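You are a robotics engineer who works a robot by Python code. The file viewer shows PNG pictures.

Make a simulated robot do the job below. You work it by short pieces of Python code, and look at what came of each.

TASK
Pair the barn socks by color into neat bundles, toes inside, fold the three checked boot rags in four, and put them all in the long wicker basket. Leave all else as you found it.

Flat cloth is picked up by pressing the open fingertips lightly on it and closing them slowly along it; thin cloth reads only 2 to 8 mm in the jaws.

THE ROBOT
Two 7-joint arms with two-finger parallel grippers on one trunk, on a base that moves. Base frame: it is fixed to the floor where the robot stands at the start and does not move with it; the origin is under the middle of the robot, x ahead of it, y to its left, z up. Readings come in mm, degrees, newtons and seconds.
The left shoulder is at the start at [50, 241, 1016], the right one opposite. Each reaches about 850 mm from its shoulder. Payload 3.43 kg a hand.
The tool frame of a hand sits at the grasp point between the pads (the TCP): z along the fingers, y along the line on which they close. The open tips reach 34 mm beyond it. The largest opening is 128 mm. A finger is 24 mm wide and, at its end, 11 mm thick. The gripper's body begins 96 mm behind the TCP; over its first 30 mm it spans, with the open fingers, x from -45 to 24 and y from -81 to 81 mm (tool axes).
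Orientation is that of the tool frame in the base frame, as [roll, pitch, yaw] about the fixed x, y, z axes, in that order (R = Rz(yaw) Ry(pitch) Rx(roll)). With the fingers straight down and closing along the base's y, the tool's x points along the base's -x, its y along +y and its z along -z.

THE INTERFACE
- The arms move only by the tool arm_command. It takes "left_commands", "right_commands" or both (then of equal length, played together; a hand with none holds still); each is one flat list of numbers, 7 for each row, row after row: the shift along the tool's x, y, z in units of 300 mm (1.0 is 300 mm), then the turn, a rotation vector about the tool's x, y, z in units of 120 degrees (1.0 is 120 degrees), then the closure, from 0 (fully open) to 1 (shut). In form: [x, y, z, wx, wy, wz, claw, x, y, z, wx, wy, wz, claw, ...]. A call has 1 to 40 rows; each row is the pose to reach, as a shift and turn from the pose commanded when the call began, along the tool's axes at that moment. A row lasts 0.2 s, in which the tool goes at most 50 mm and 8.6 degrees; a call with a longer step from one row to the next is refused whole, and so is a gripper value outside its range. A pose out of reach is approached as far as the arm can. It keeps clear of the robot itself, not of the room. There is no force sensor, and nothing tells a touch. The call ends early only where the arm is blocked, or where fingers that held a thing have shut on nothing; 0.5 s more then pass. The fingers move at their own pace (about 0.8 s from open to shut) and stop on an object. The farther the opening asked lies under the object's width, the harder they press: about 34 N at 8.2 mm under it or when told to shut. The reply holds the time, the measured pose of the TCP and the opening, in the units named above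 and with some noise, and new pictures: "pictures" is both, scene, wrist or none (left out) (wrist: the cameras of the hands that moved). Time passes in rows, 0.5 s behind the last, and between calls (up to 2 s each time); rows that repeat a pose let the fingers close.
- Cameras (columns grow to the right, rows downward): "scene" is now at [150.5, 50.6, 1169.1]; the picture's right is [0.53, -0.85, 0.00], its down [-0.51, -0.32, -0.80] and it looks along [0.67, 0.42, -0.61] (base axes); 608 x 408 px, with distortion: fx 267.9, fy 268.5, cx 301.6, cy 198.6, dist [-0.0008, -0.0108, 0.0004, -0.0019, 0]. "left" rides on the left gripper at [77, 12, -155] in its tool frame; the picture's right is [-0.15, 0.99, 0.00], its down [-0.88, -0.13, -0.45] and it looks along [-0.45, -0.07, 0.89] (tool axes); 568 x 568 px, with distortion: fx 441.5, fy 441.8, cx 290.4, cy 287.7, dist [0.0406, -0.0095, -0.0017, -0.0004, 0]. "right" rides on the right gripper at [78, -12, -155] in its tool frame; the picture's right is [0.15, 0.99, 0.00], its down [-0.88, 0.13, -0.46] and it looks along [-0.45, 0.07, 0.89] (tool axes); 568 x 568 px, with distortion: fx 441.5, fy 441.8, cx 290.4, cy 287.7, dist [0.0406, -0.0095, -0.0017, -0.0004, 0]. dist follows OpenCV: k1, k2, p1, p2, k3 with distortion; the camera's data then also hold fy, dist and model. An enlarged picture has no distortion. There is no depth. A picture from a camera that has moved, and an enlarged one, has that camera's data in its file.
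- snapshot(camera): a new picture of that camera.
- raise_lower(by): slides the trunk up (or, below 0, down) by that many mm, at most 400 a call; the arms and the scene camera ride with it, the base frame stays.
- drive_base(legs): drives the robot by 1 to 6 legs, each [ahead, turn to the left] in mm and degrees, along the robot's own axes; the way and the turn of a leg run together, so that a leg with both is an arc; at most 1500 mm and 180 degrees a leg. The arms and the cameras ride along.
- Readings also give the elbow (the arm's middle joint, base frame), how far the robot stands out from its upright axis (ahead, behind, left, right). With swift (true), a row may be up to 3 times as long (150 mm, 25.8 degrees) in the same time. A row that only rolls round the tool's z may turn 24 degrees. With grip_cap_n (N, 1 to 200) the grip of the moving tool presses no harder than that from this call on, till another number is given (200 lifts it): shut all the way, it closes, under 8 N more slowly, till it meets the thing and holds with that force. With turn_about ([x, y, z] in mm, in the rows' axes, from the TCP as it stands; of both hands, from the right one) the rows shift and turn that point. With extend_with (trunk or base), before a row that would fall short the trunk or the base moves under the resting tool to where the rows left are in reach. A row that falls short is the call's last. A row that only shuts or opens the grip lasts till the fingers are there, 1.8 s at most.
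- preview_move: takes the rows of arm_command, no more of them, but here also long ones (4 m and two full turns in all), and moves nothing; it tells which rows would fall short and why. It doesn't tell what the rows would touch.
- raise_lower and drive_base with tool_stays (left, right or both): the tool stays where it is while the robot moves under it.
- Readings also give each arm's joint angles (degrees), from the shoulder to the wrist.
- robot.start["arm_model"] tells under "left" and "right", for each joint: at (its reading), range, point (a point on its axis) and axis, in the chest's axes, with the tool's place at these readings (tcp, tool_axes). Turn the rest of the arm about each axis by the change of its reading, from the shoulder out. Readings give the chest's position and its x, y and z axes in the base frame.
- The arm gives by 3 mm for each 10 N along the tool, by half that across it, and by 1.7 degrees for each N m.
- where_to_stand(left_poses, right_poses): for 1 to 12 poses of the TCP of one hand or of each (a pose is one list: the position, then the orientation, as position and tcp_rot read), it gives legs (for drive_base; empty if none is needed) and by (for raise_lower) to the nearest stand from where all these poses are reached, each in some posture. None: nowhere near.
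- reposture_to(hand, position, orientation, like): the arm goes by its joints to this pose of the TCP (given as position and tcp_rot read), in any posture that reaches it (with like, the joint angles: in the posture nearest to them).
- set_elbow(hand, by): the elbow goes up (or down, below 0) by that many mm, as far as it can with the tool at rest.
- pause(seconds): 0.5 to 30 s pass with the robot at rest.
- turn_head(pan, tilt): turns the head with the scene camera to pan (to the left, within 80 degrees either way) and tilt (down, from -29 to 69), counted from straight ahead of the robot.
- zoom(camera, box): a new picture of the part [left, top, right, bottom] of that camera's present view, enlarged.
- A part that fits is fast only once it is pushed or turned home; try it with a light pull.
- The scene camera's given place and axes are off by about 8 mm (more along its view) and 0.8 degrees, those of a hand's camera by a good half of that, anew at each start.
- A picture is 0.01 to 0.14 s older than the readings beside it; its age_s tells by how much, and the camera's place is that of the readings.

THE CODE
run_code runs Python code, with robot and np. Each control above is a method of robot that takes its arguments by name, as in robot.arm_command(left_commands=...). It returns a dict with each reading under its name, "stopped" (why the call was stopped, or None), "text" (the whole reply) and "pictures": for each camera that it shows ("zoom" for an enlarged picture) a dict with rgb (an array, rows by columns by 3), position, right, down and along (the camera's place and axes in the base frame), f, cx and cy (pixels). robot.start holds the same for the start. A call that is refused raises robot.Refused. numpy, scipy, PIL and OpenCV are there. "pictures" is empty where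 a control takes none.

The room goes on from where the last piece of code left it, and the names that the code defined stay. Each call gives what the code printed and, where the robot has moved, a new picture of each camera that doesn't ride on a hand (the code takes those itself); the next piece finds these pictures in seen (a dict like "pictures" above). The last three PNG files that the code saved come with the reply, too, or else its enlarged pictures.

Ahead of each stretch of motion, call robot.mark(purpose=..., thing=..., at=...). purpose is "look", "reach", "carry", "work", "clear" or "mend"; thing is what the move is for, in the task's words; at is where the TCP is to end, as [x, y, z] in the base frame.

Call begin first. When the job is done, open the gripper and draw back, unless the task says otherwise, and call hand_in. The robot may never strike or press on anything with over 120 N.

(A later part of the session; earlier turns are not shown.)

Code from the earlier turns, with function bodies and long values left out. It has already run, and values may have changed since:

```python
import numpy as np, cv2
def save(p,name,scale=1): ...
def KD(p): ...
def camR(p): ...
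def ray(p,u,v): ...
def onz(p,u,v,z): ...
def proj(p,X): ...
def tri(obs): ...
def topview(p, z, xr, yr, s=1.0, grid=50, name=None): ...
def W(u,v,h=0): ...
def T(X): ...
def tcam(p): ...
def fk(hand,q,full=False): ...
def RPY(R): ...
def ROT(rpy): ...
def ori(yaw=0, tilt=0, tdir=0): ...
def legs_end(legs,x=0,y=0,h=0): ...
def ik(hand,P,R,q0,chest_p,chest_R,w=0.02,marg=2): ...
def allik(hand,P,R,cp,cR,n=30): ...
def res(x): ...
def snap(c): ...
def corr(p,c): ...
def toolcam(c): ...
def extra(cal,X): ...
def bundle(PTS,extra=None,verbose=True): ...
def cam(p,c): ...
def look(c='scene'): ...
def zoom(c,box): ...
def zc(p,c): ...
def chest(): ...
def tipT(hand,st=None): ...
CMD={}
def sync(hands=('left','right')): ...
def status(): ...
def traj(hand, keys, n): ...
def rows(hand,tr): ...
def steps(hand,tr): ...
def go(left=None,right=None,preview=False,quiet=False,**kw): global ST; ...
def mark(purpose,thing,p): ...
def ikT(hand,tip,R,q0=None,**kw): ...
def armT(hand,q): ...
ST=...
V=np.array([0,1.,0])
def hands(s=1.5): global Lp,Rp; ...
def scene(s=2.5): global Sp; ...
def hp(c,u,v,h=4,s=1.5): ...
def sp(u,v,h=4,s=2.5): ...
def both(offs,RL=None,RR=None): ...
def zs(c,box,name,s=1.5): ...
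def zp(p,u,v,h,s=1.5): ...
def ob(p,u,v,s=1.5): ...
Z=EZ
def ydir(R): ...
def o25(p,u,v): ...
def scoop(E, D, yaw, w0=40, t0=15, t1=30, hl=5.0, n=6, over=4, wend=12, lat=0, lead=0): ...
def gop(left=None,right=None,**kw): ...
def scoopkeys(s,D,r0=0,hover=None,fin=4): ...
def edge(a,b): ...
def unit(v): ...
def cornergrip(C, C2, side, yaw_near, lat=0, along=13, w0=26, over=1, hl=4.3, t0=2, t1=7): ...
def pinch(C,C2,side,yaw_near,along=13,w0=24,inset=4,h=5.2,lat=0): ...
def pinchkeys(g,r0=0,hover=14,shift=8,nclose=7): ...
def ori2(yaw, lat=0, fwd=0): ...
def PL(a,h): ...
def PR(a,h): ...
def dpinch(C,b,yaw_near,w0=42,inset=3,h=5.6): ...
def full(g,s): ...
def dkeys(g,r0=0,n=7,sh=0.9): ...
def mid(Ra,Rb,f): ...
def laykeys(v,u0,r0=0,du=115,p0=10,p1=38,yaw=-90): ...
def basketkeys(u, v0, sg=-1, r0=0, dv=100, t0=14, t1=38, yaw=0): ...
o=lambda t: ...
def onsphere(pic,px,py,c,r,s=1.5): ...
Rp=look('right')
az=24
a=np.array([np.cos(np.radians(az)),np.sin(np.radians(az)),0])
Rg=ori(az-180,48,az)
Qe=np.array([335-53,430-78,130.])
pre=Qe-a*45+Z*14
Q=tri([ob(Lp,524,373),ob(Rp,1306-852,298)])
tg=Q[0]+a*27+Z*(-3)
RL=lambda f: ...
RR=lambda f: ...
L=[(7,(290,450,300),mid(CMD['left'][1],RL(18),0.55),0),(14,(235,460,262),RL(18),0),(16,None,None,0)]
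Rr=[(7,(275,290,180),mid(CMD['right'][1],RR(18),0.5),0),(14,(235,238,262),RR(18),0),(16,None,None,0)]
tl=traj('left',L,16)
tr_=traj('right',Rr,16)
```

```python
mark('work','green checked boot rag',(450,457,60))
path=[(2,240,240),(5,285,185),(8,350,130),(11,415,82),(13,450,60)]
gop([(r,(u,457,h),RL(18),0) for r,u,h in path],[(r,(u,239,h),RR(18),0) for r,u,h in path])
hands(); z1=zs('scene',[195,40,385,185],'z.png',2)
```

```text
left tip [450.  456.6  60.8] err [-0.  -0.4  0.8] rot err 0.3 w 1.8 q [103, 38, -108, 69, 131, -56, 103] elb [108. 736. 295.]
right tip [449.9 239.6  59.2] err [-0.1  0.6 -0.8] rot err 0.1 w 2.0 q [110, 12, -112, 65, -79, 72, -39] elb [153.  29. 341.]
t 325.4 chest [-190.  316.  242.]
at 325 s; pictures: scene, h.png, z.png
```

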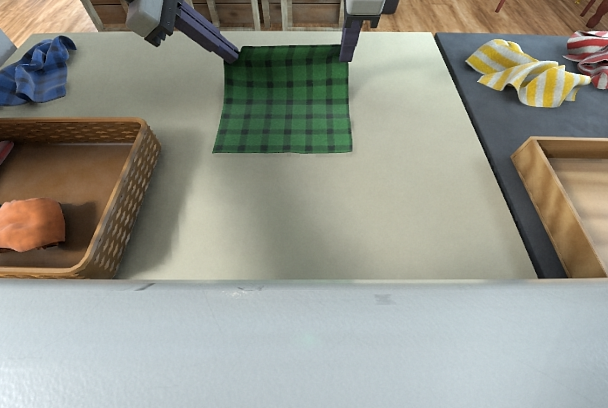

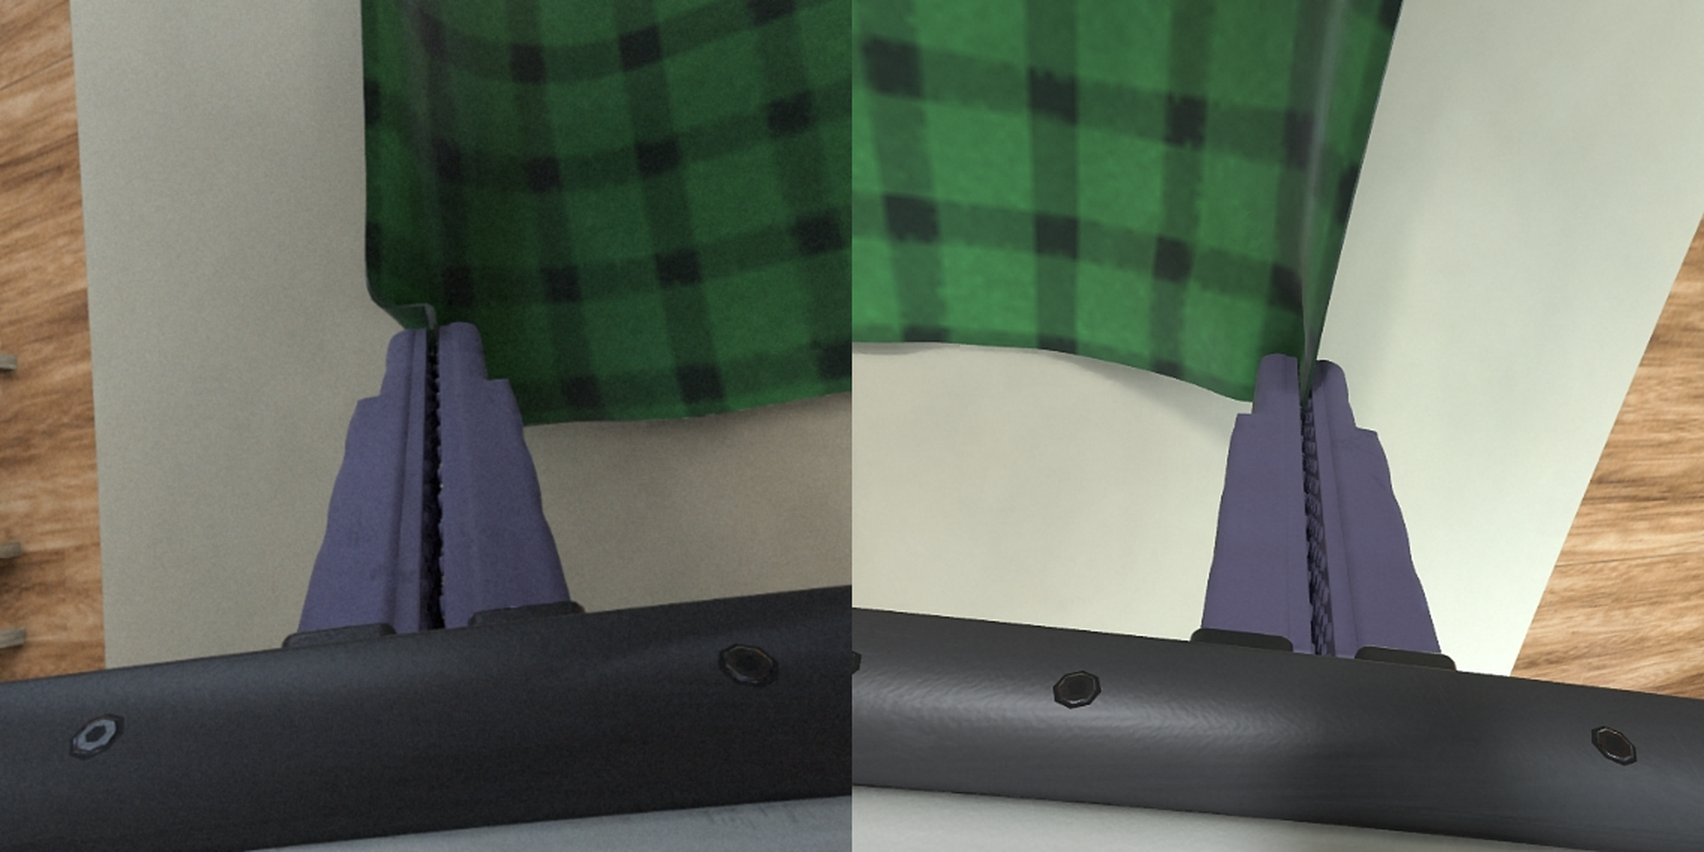

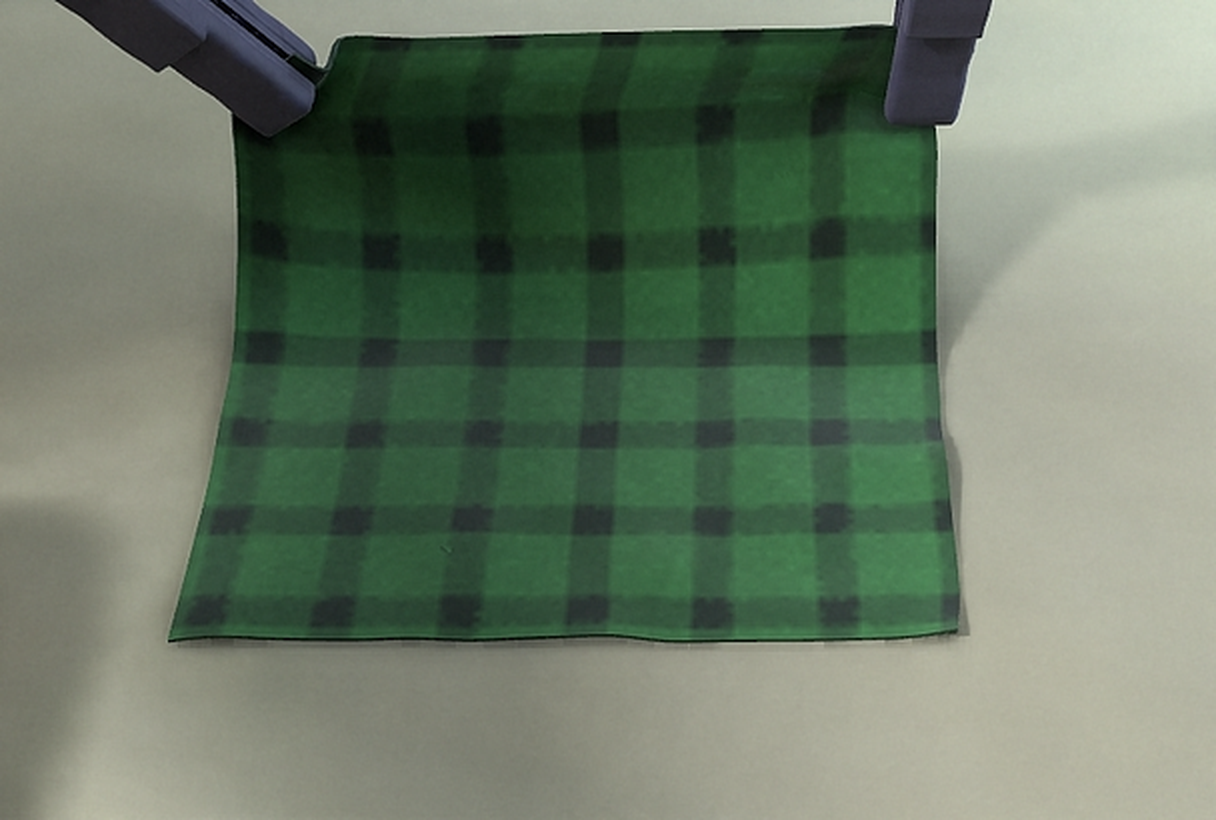

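```python
C=zp(z1,168,641,7,2); D=zp(z1,958,632,10,2); print(C,D,np.linalg.norm(C-D))
ev=unit(C-D); ev[2]=0; eu=np.array([ev[1],-ev[0],0]); yw=np.degrees(np.arctan2(eu[1],eu[0])); print(yw)
def PL(a,h): p=C+eu*a-ev*19; p[2]=h; return p
def PR(a,h): p=D+eu*a+ev*5; p[2]=h; return p
print(PL(0,0),PR(0,0))
mark('work','green checked boot rag',PL(42,40))
pth=[(3,165,96,18),(6,110,98,20),(8,72,72,23),(10,42,40,25)]
gop([(r,PL(a_,h),ori2(90,-35+r,f),0) for r,a_,h,f in pth],[(r,PR(a_,h),ori2(-90,0,18+(f-18)*2),0) for r,a_,h,f in pth])
hands(); z1=zs('scene',[195,60,385,195],'z.png',2)
```

```text
[248.5 476.5   7. ] [250.5 235.2  10. ] 241.32693591888992
0.4748816206234467
[248.66 457.5    0.  ] [250.46 240.2    0.  ]
left tip [289.9 456.   40.5] err [-0.8 -1.9  0.5] rot err 0.2 w 1.8 q [122, 57, -123, 122, 92, -43, 148] elb [ 17. 811. 328.]
right tip [292.4 240.7  40. ] err [-0.1  0.2  0. ] rot err 0.3 w 2.0 q [125, 23, -120, 122, -103, 65, 12] elb [109. -27. 400.]
t 327.9 chest [-190.  316.  242.]
at 328 s; pictures: scene, h.png, z.png
```

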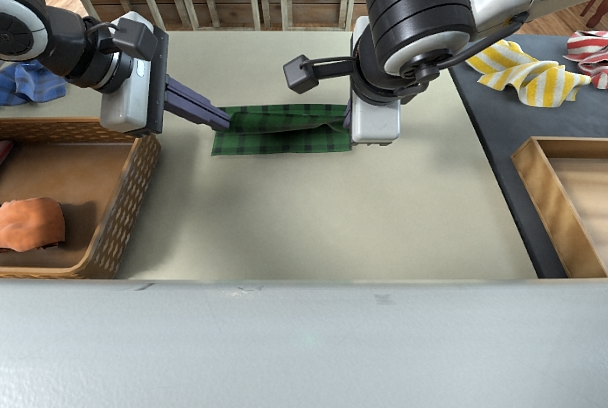

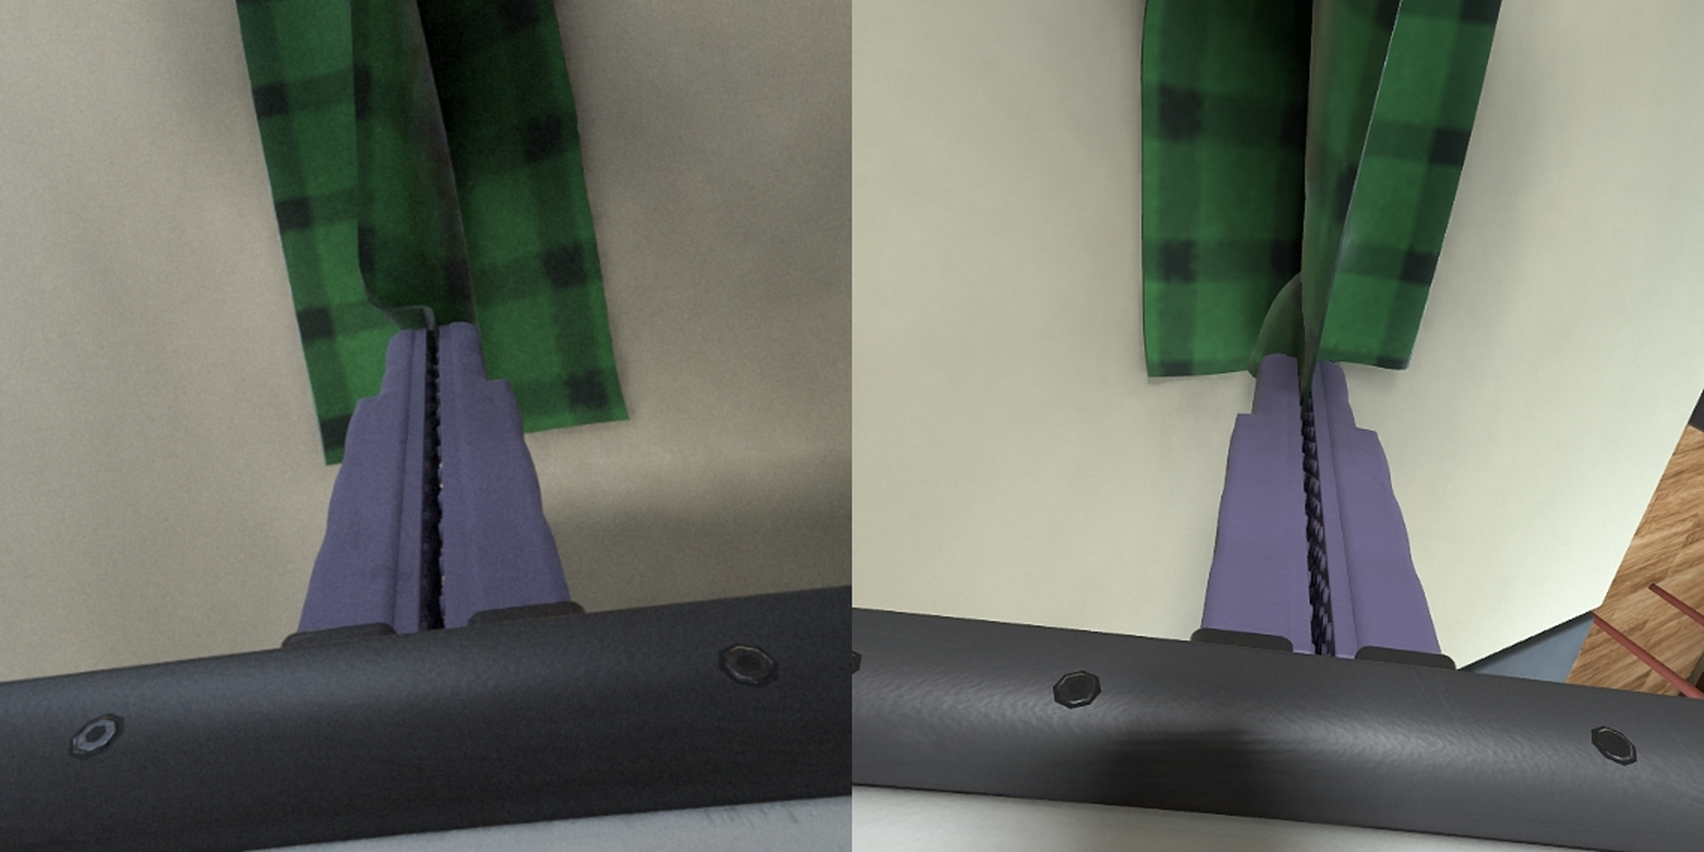

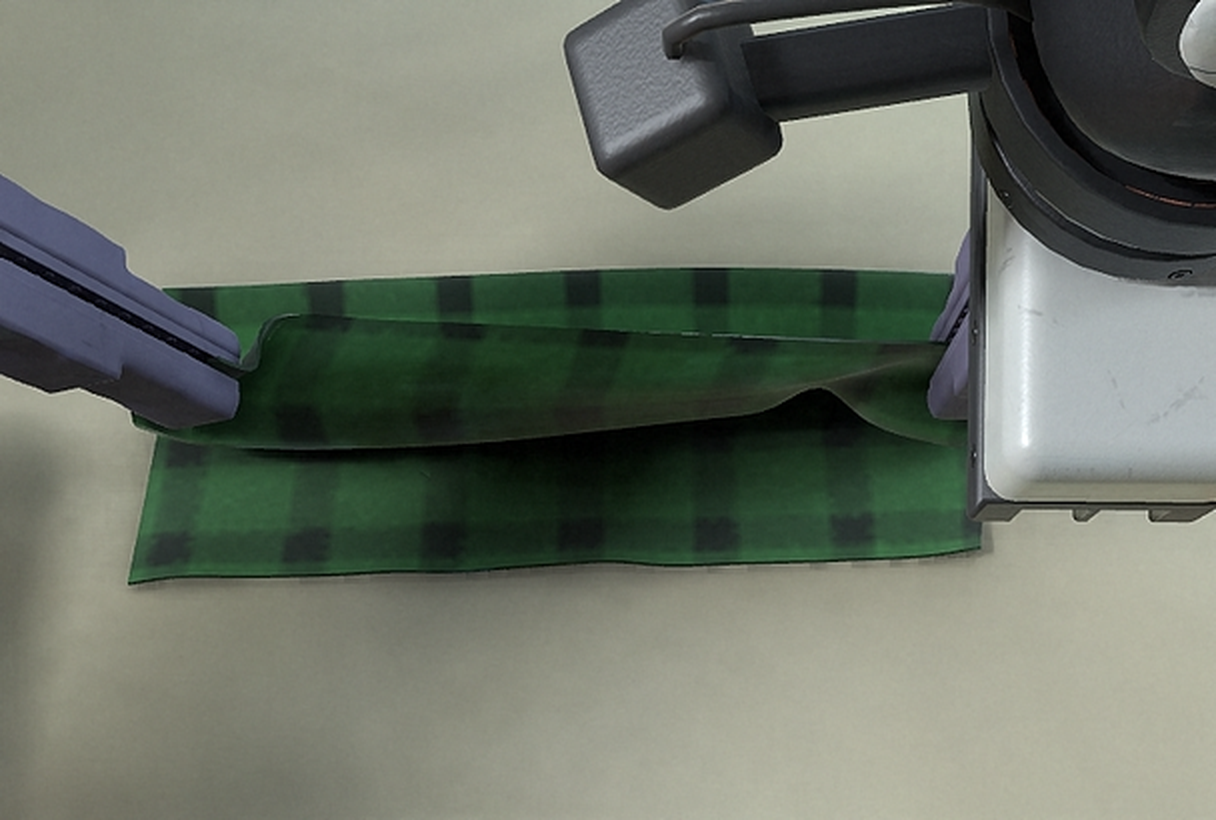

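```python
C1=hp('left',628,419,7);F3=hp('left',327,464,10);D1=hp('right',1148,376,9);F1=hp('right',1408,369,11)
print(C1,F3,D1,F1,F3[0]-C1[0],F1[0]-D1[0])
print(hp('left',575,110,7),hp('left',255,100,11),hp('right',1143,120,7),hp('right',1470,120,11))
print('edge kink',tri([ob(Lp,368,292),ob(z1,272,318,2)]))
```

```text
[247.2 478.4   7. ] [360.  482.7  10. ] [256.2 236.6   9. ] [366.2 230.   11. ] 112.80000000000001 110.0
[251.8 385.1   7. ] [368.3 344.6  11. ] [252.3 309.    7. ] [366.4 321.   11. ]
edge kink (array([302.5, 433.8,  51.6]), [2.1, 2.1])
at 328 s; pictures: none, as the robot has not moved
```

```python
mark('work','green checked boot rag',PL(54,22))
pth=[(3,88,62,22),(5,90,44,23),(8,56,24,26)]
gop([(r,PL(a_,h+2),ori2(90,-25,f),0) for r,a_,h,f in pth],[(r,PR(a_-4,h-2),ori2(-90,0,18+(f-18)*2.2),0) for r,a_,h,f in pth])
hands(); z1=zs('scene',[195,60,385,195],'z.png',2)
```

```text
left tip [304.4 456.4  26.7] err [-0.2 -1.6  0.7] rot err 0.1 w 1.8 q [119, 56, -124, 120, 89, -40, 148] elb [ 28. 806. 324.]
right tip [302.6 240.3  21.6] err [ 0.2 -0.3 -0.4] rot err 0.2 w 2.0 q [122, 21, -123, 123, -113, 64, 18] elb [118. -19. 391.]
t 330.0 chest [-190.  316.  243.]
at 330 s; pictures: scene, h.png, z.png
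```

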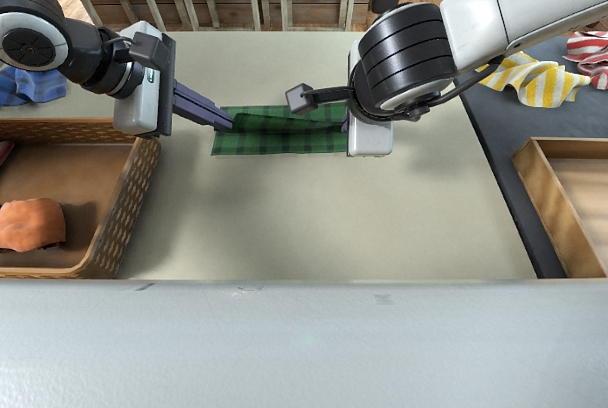

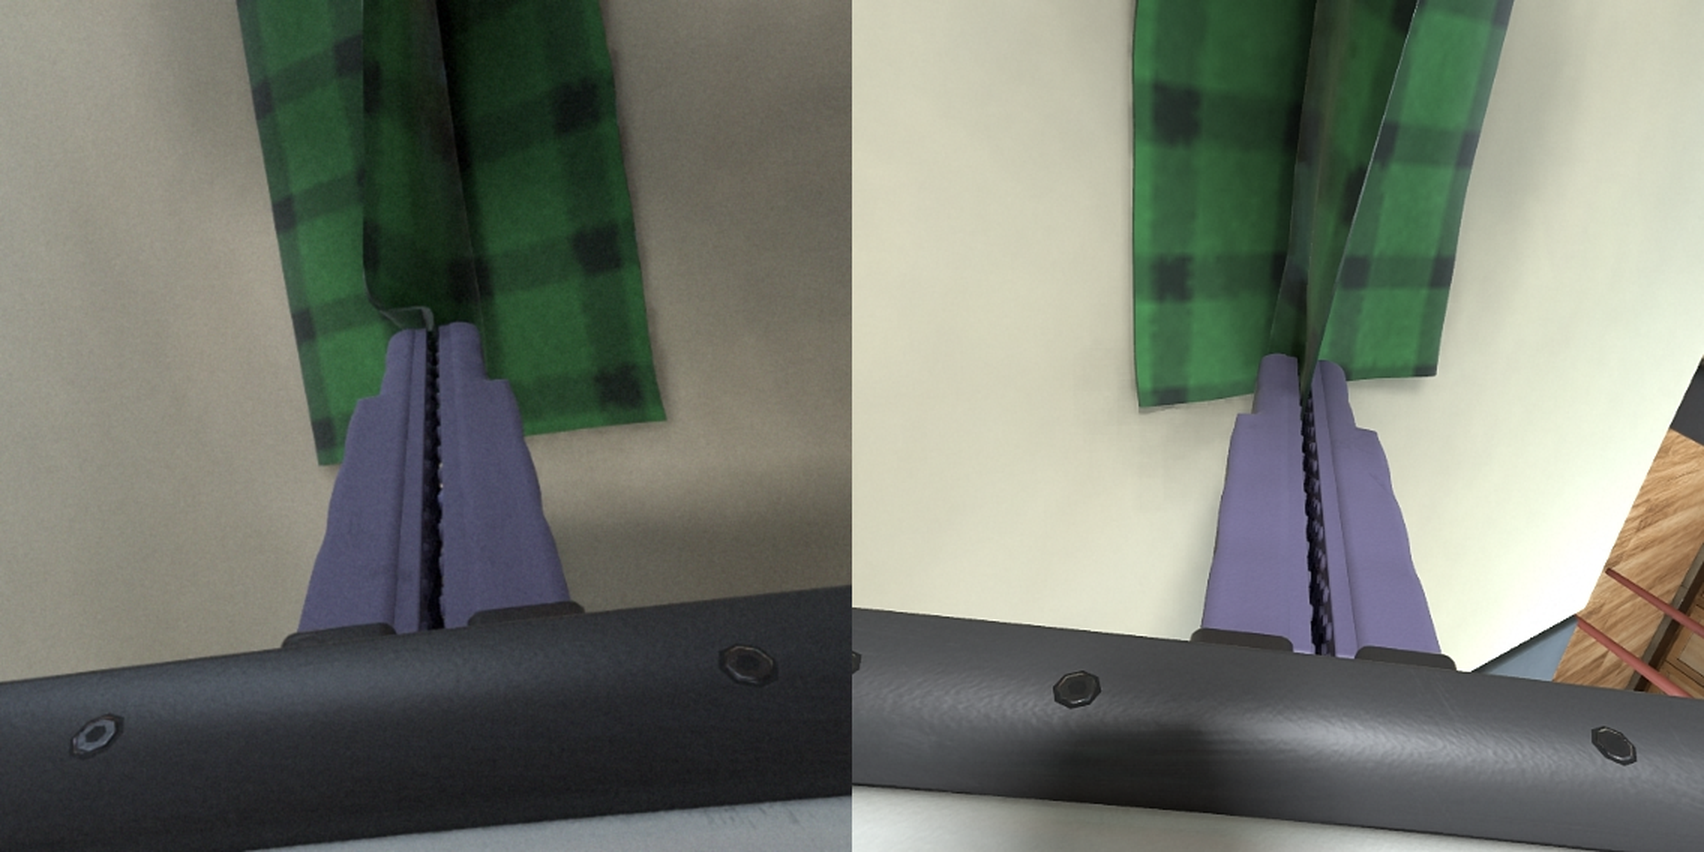

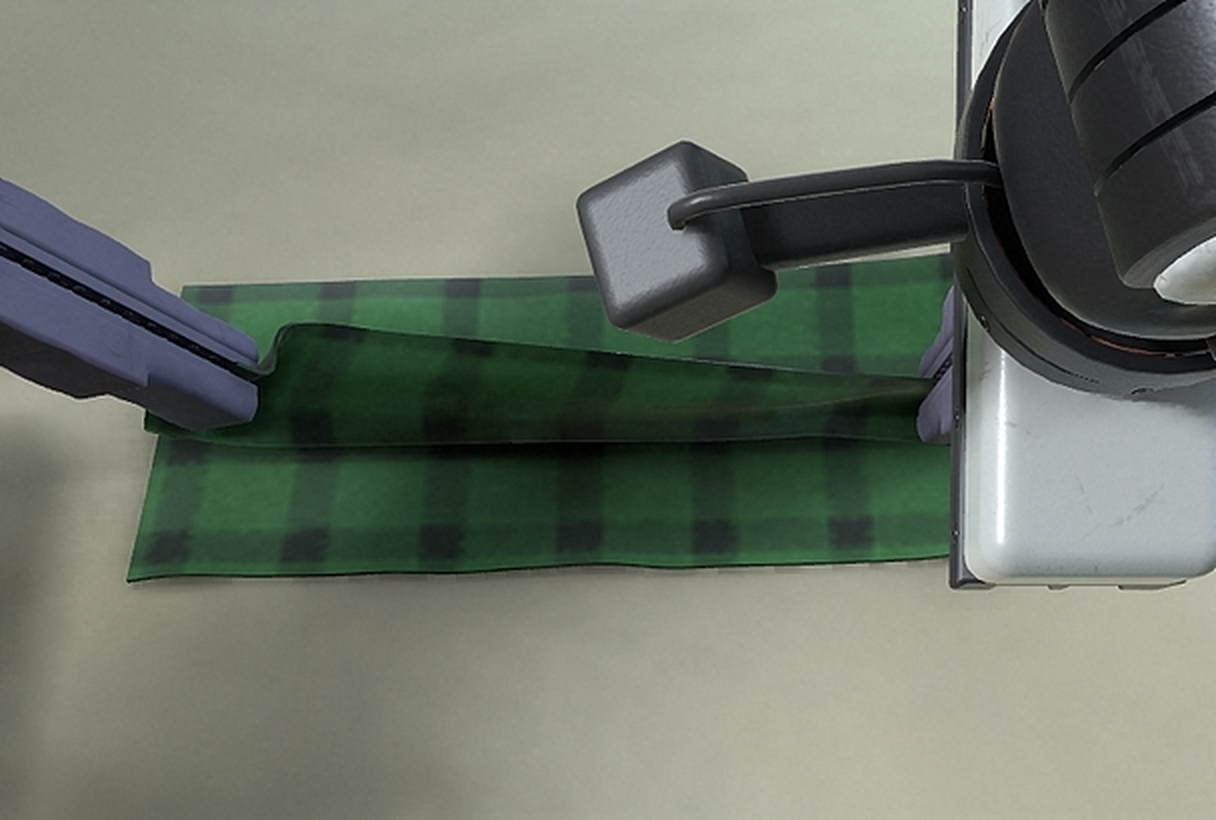

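```python
mark('work','green checked boot rag',PL(-25,40))
L=[(2,PL(40,27),None,0),(4,PL(22,26),None,22),(7,PL(-22,30),None,24),(10,PL(-35,80),ori2(80,-20,15),36)]
Rr=[(2,PR(38,22),None,0),(4,PR(20,24),None,22),(7,PR(-22,28),ori2(-90,0,30),24),(10,PR(-35,80)-V*15,ori2(-90,0,20),36)]
gop(L,Rr)
hands(); z1=zs('scene',[195,60,385,195],'z.png',2)
```

```text
left tip [213.2 456.2  80.2] err [-0.5 -1.   0.2] rot err 0.3 w 36.1 q [126, 56, -114, 125, 109, -63, 141] elb [ 13. 805. 348.]
right tip [215.1 225.2  80.6] err [-0.4  0.3  0.6] rot err 0.1 w 35.9 q [130, 30, -111, 126, -81, 71, 2] elb [ 79. -61. 417.]
t 332.5 chest [-190.  317.  242.]
at 333 s; pictures: scene, h.png, z.png
```

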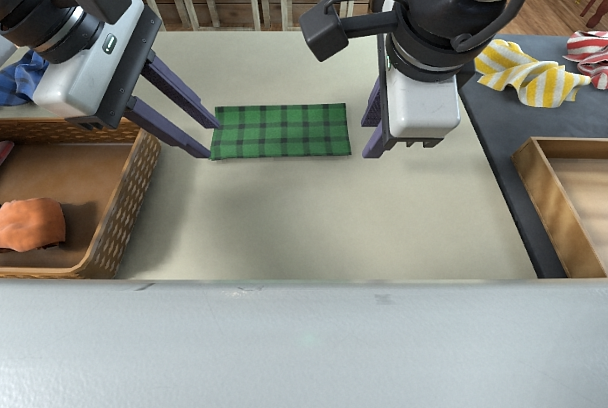

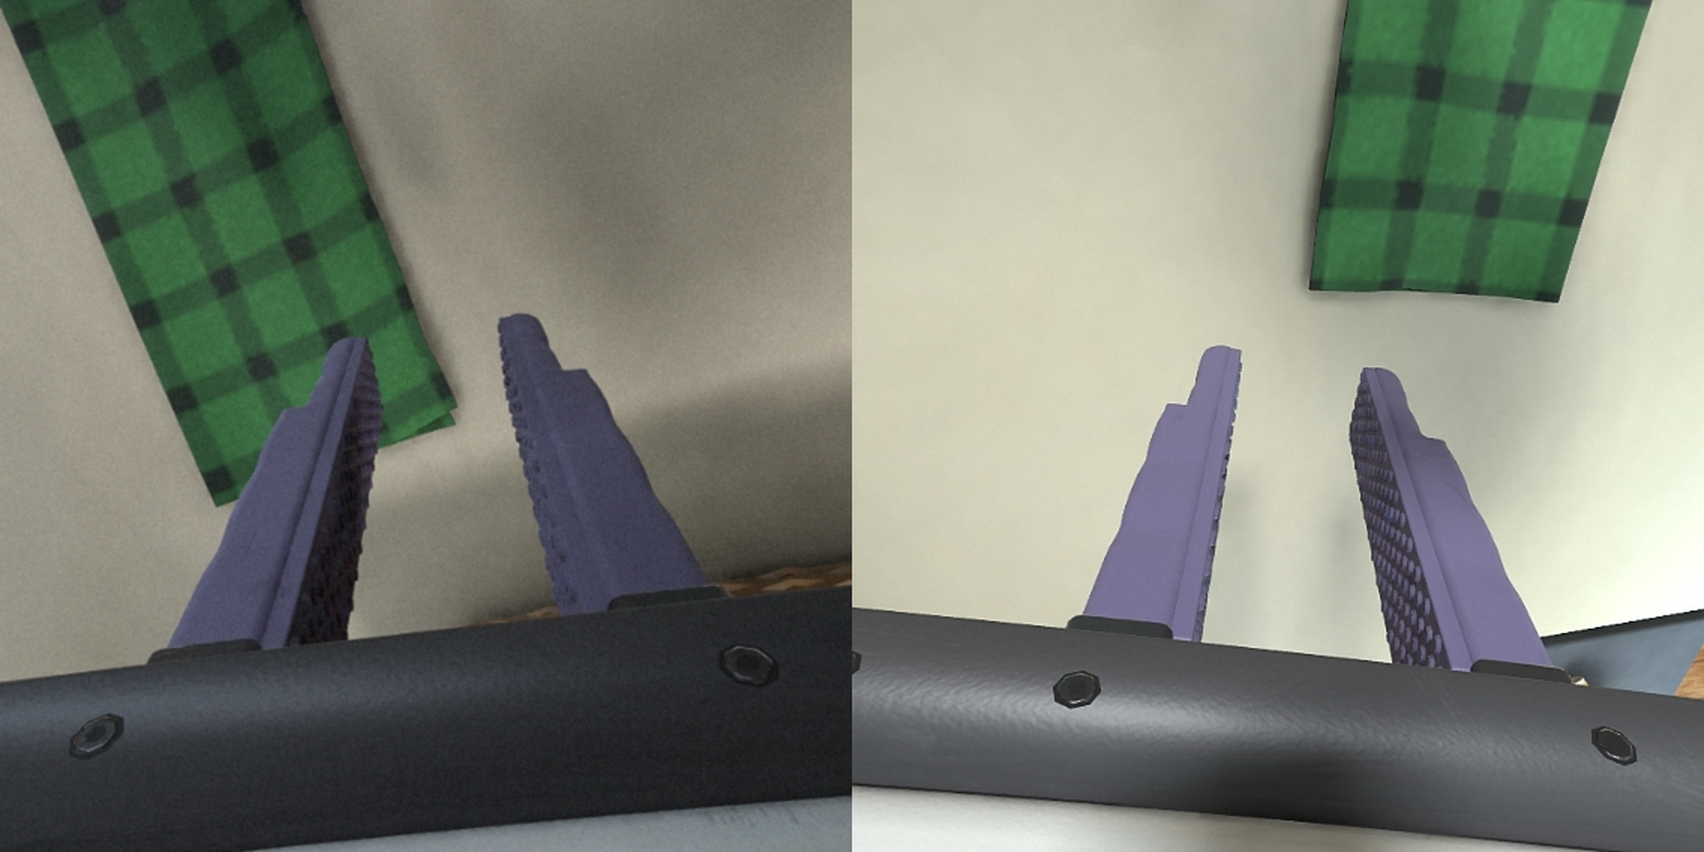

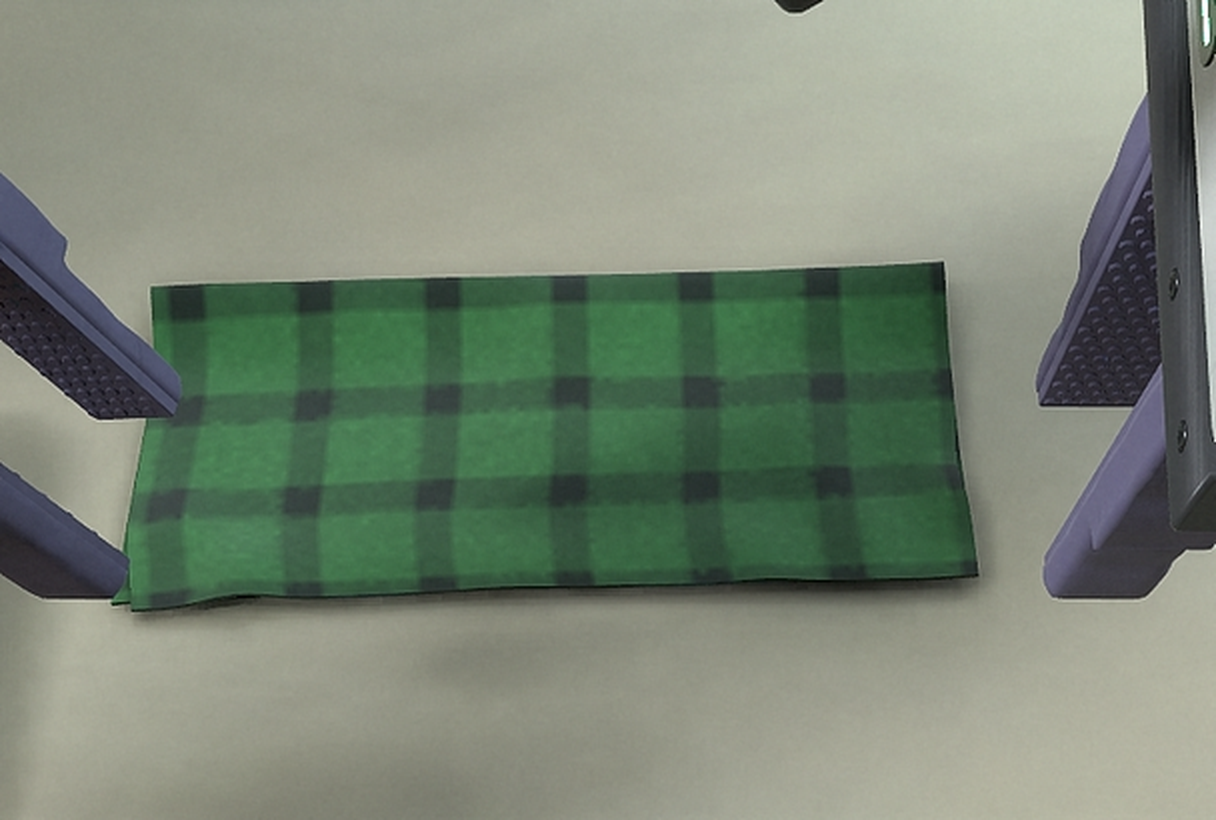

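```python
cs=[zp(z1,151,287,9,2),zp(z1,122,607,9,2),zp(z1,977,575,11,2),zp(z1,944,263,9,2)]
cs2=[hp('left',216,505,9),hp('left',455,417,9),hp('right',1310,290,11),hp('right',1559,302,9)]
M=np.mean(cs+cs2,0); print(cs,cs2,M)
e=(cs[0]+cs[1]-cs[2]-cs[3]); yw=np.degrees(np.arctan2(-e[0],e[1])); print(yw)
mark('reach','green checked boot rag',(M[0],M[1],7))
gop([(4,(245,430,85),mid(CMD['left'][1],ori(yw),0.33),44),(12,(M[0],M[1],40),ori(yw),56)],
    [(6,(235,130,115),ori2(-82,0,15),36),(9,(240,110,120),ori2(-80,0,12),36)])
hands()
```

```text
[array([362.7, 491.3,   9. ]), array([232.7, 477. ,   9. ]), array([243.6, 238.1,  11. ]), array([374.8, 237. ,   9. ])] [array([362.1, 487.8,   9. ]), array([237.1, 478.8,   9. ]), array([244.2, 237.8,  11. ]), array([373.1, 236.8,   9. ])] [303.79 360.58   9.5 ]
2.6700098857452708
left tip [303.9 359.4  40. ] err [ 0.1 -1.1  0. ] rot err 0.2 w 57.1 q [111, 13, -108, 80, 112, -82, 64] elb [147. 612. 344.]
right tip [239.9 110.3 119.8] err [-0.1  0.3 -0.2] rot err 0.2 w 35.9 q [133, 49, -112, 117, -72, 83, -37] elb [  28. -146.  382.]
t 335.7 chest [-190.  316.  242.]
at 336 s; pictures: scene, h.png
```

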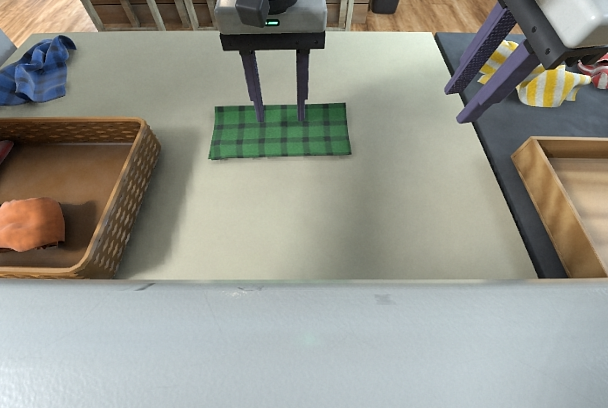

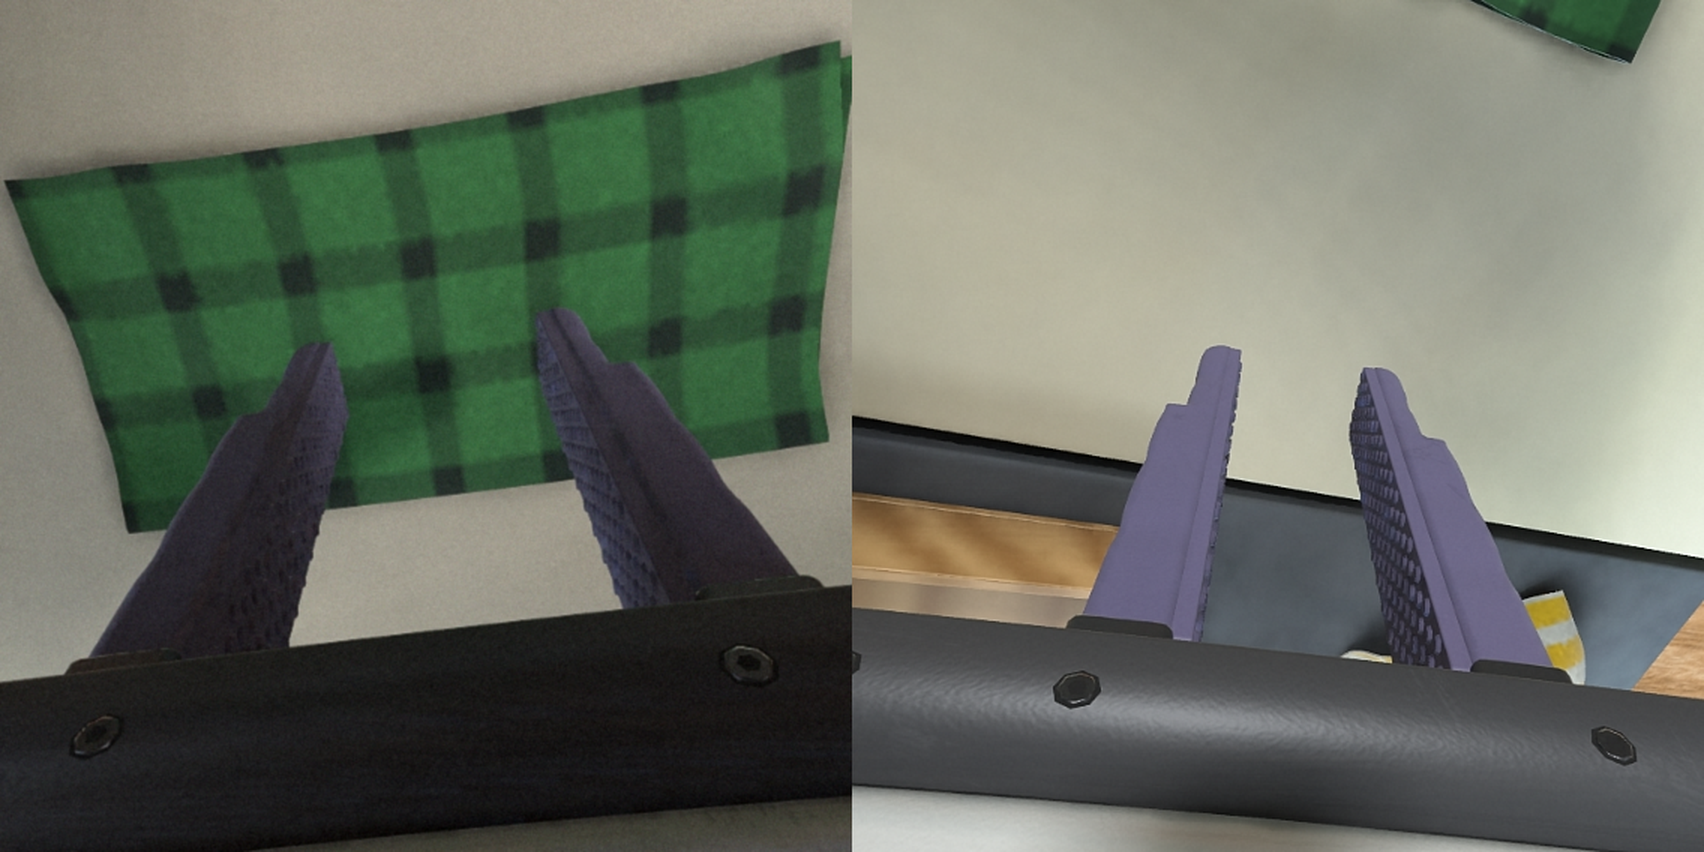

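```python
cs=[hp('left',4,181,11),hp('left',128,532,9),hp('left',829,440,9),hp('left',846,45,10)]
M=np.mean(cs,0); print(cs,M); M[1]+=0.5
gop([(3,(M[0],M[1],13),None,56),(4,(M[0],M[1],6.6),None,56),(5,None,None,56),(13,None,None,14),(14,None,None,0),(15,None,None,0)],quiet=True)
print('width',ST['left_opening_mm'] if 'left_opening_mm' in ST else [k for k in ST if 'left' in k]); status()
```

```text
[array([246.7, 238.9,  11. ]), array([371.9, 234.4,   9. ]), array([358.4, 493.5,   9. ]), array([235.9, 476. ,  10. ])] [303.22 360.7    9.75]
width ['left_position', 'left_tcp_rot', 'left_width', 'left_joint angles', 'left_elbow', "left joints allow a turn about the tool's z of", 'trunk travel left (down, up)']
left tip [304.5 359.8   9.8] err [ 1.3 -1.4  3.2] rot err 0.5 w 2.1 q [108, 13, -110, 81, 110, -78, 66] elb [151. 613. 333.]
right tip [239.8 110.1 119.9] err [-0.2  0.1 -0.1] rot err 0.2 w 35.9 q [132, 49, -112, 117, -72, 83, -37] elb [  28. -146.  383.]
t 341.6 chest [-190.  316.  242.]
at 342 s; pictures: scene
```

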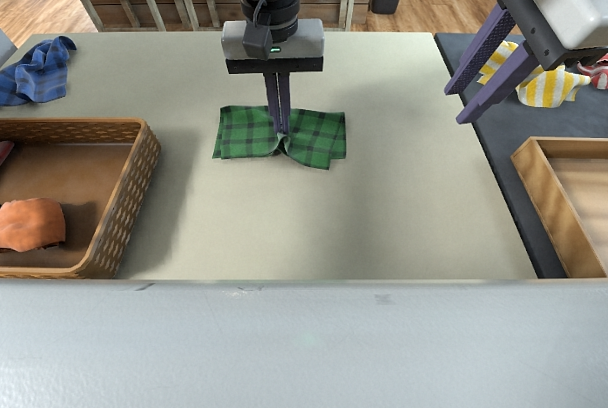

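```python
hands(); z1=zs('scene',[195,70,365,190],'z.png',2)
```

```text
at 342 s; pictures: h.png, z.png
```

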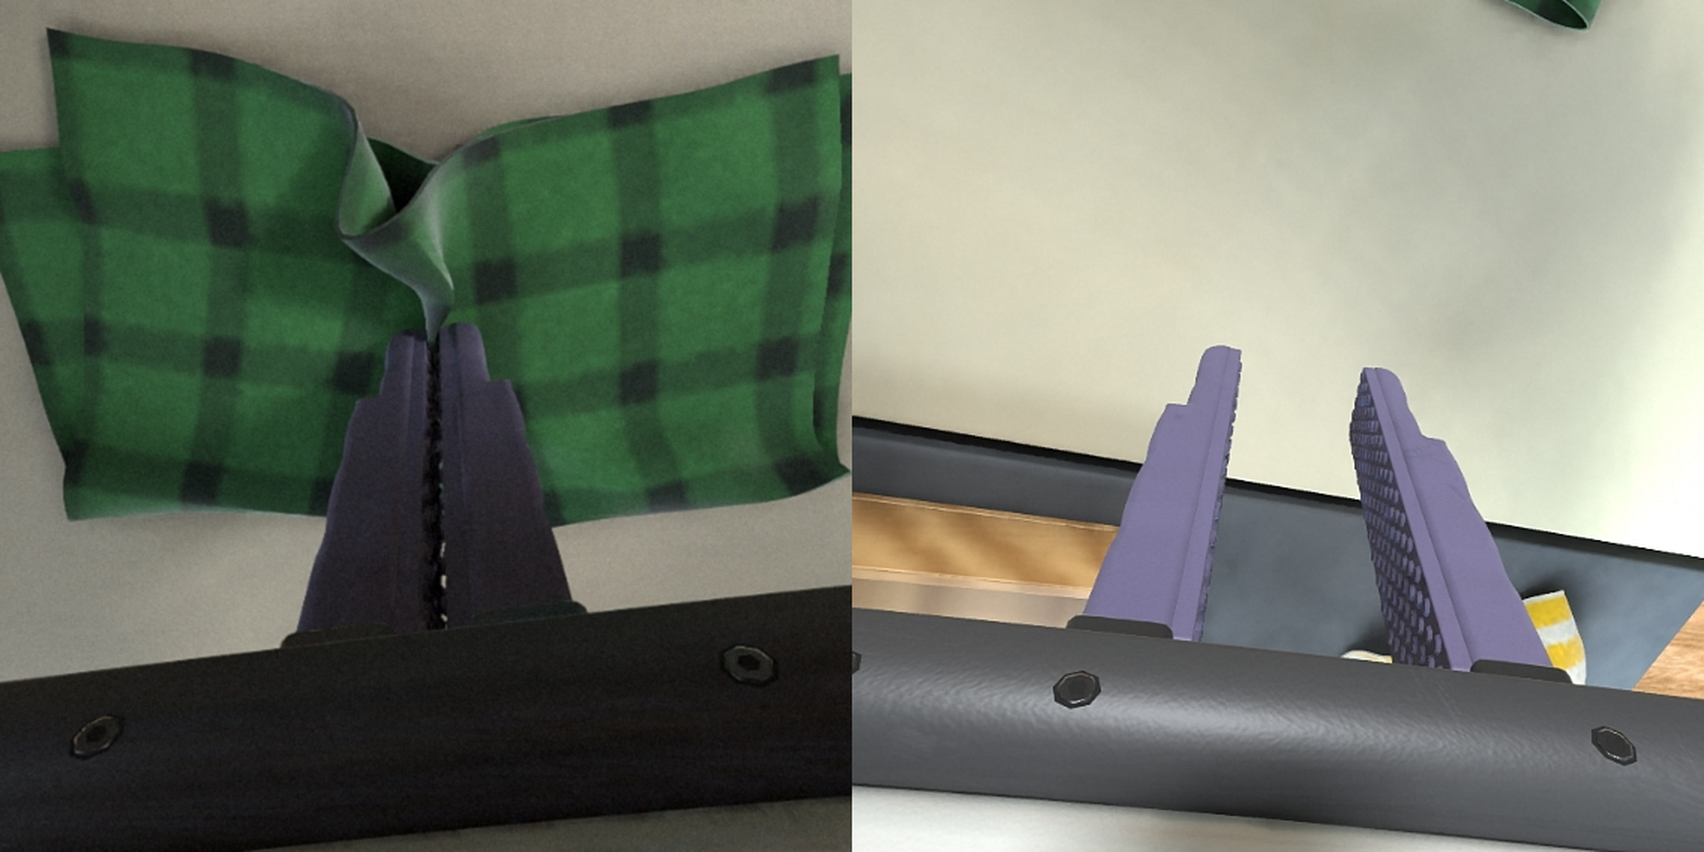

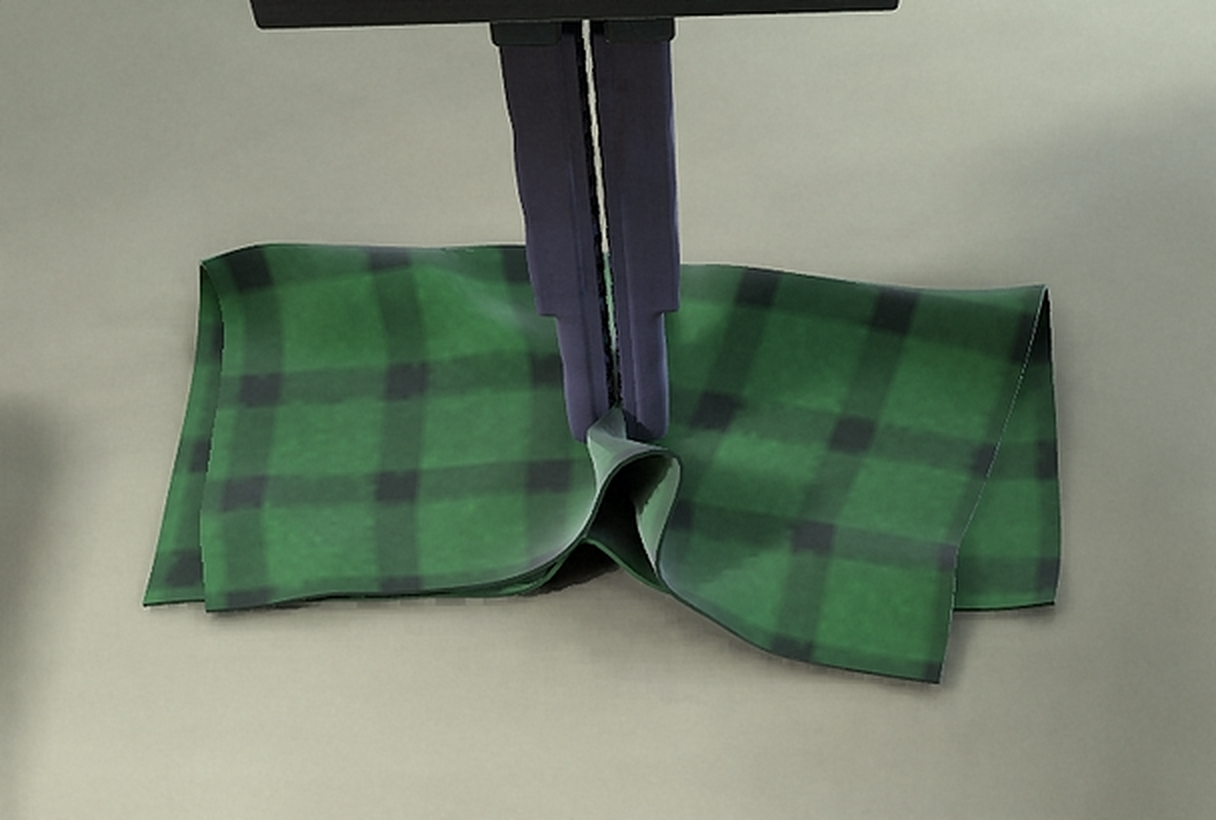

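```python
mark('mend','green checked boot rag',(M[0],M[1],20))
gop([(1,None,None,12),(8,None,None,60),(9,None,None,60),(11,(M[0]+5,M[1],24),None,60)])
hands(); z1=zs('scene',[195,70,365,190],'z.png',2)
```

```text
left tip [308.1 360.2  23.7] err [-0.1 -1.  -0.3] rot err 0.3 w 59.8 q [109, 13, -108, 80, 111, -80, 64] elb [150. 612. 337.]
right tip [239.9 110.2 119.9] err [-0.1  0.2 -0.1] rot err 0.2 w 35.9 q [132, 49, -112, 117, -72, 83, -37] elb [  28. -146.  383.]
t 346.0 chest [-190.  316.  242.]
at 346 s; pictures: scene, h.png, z.png
```

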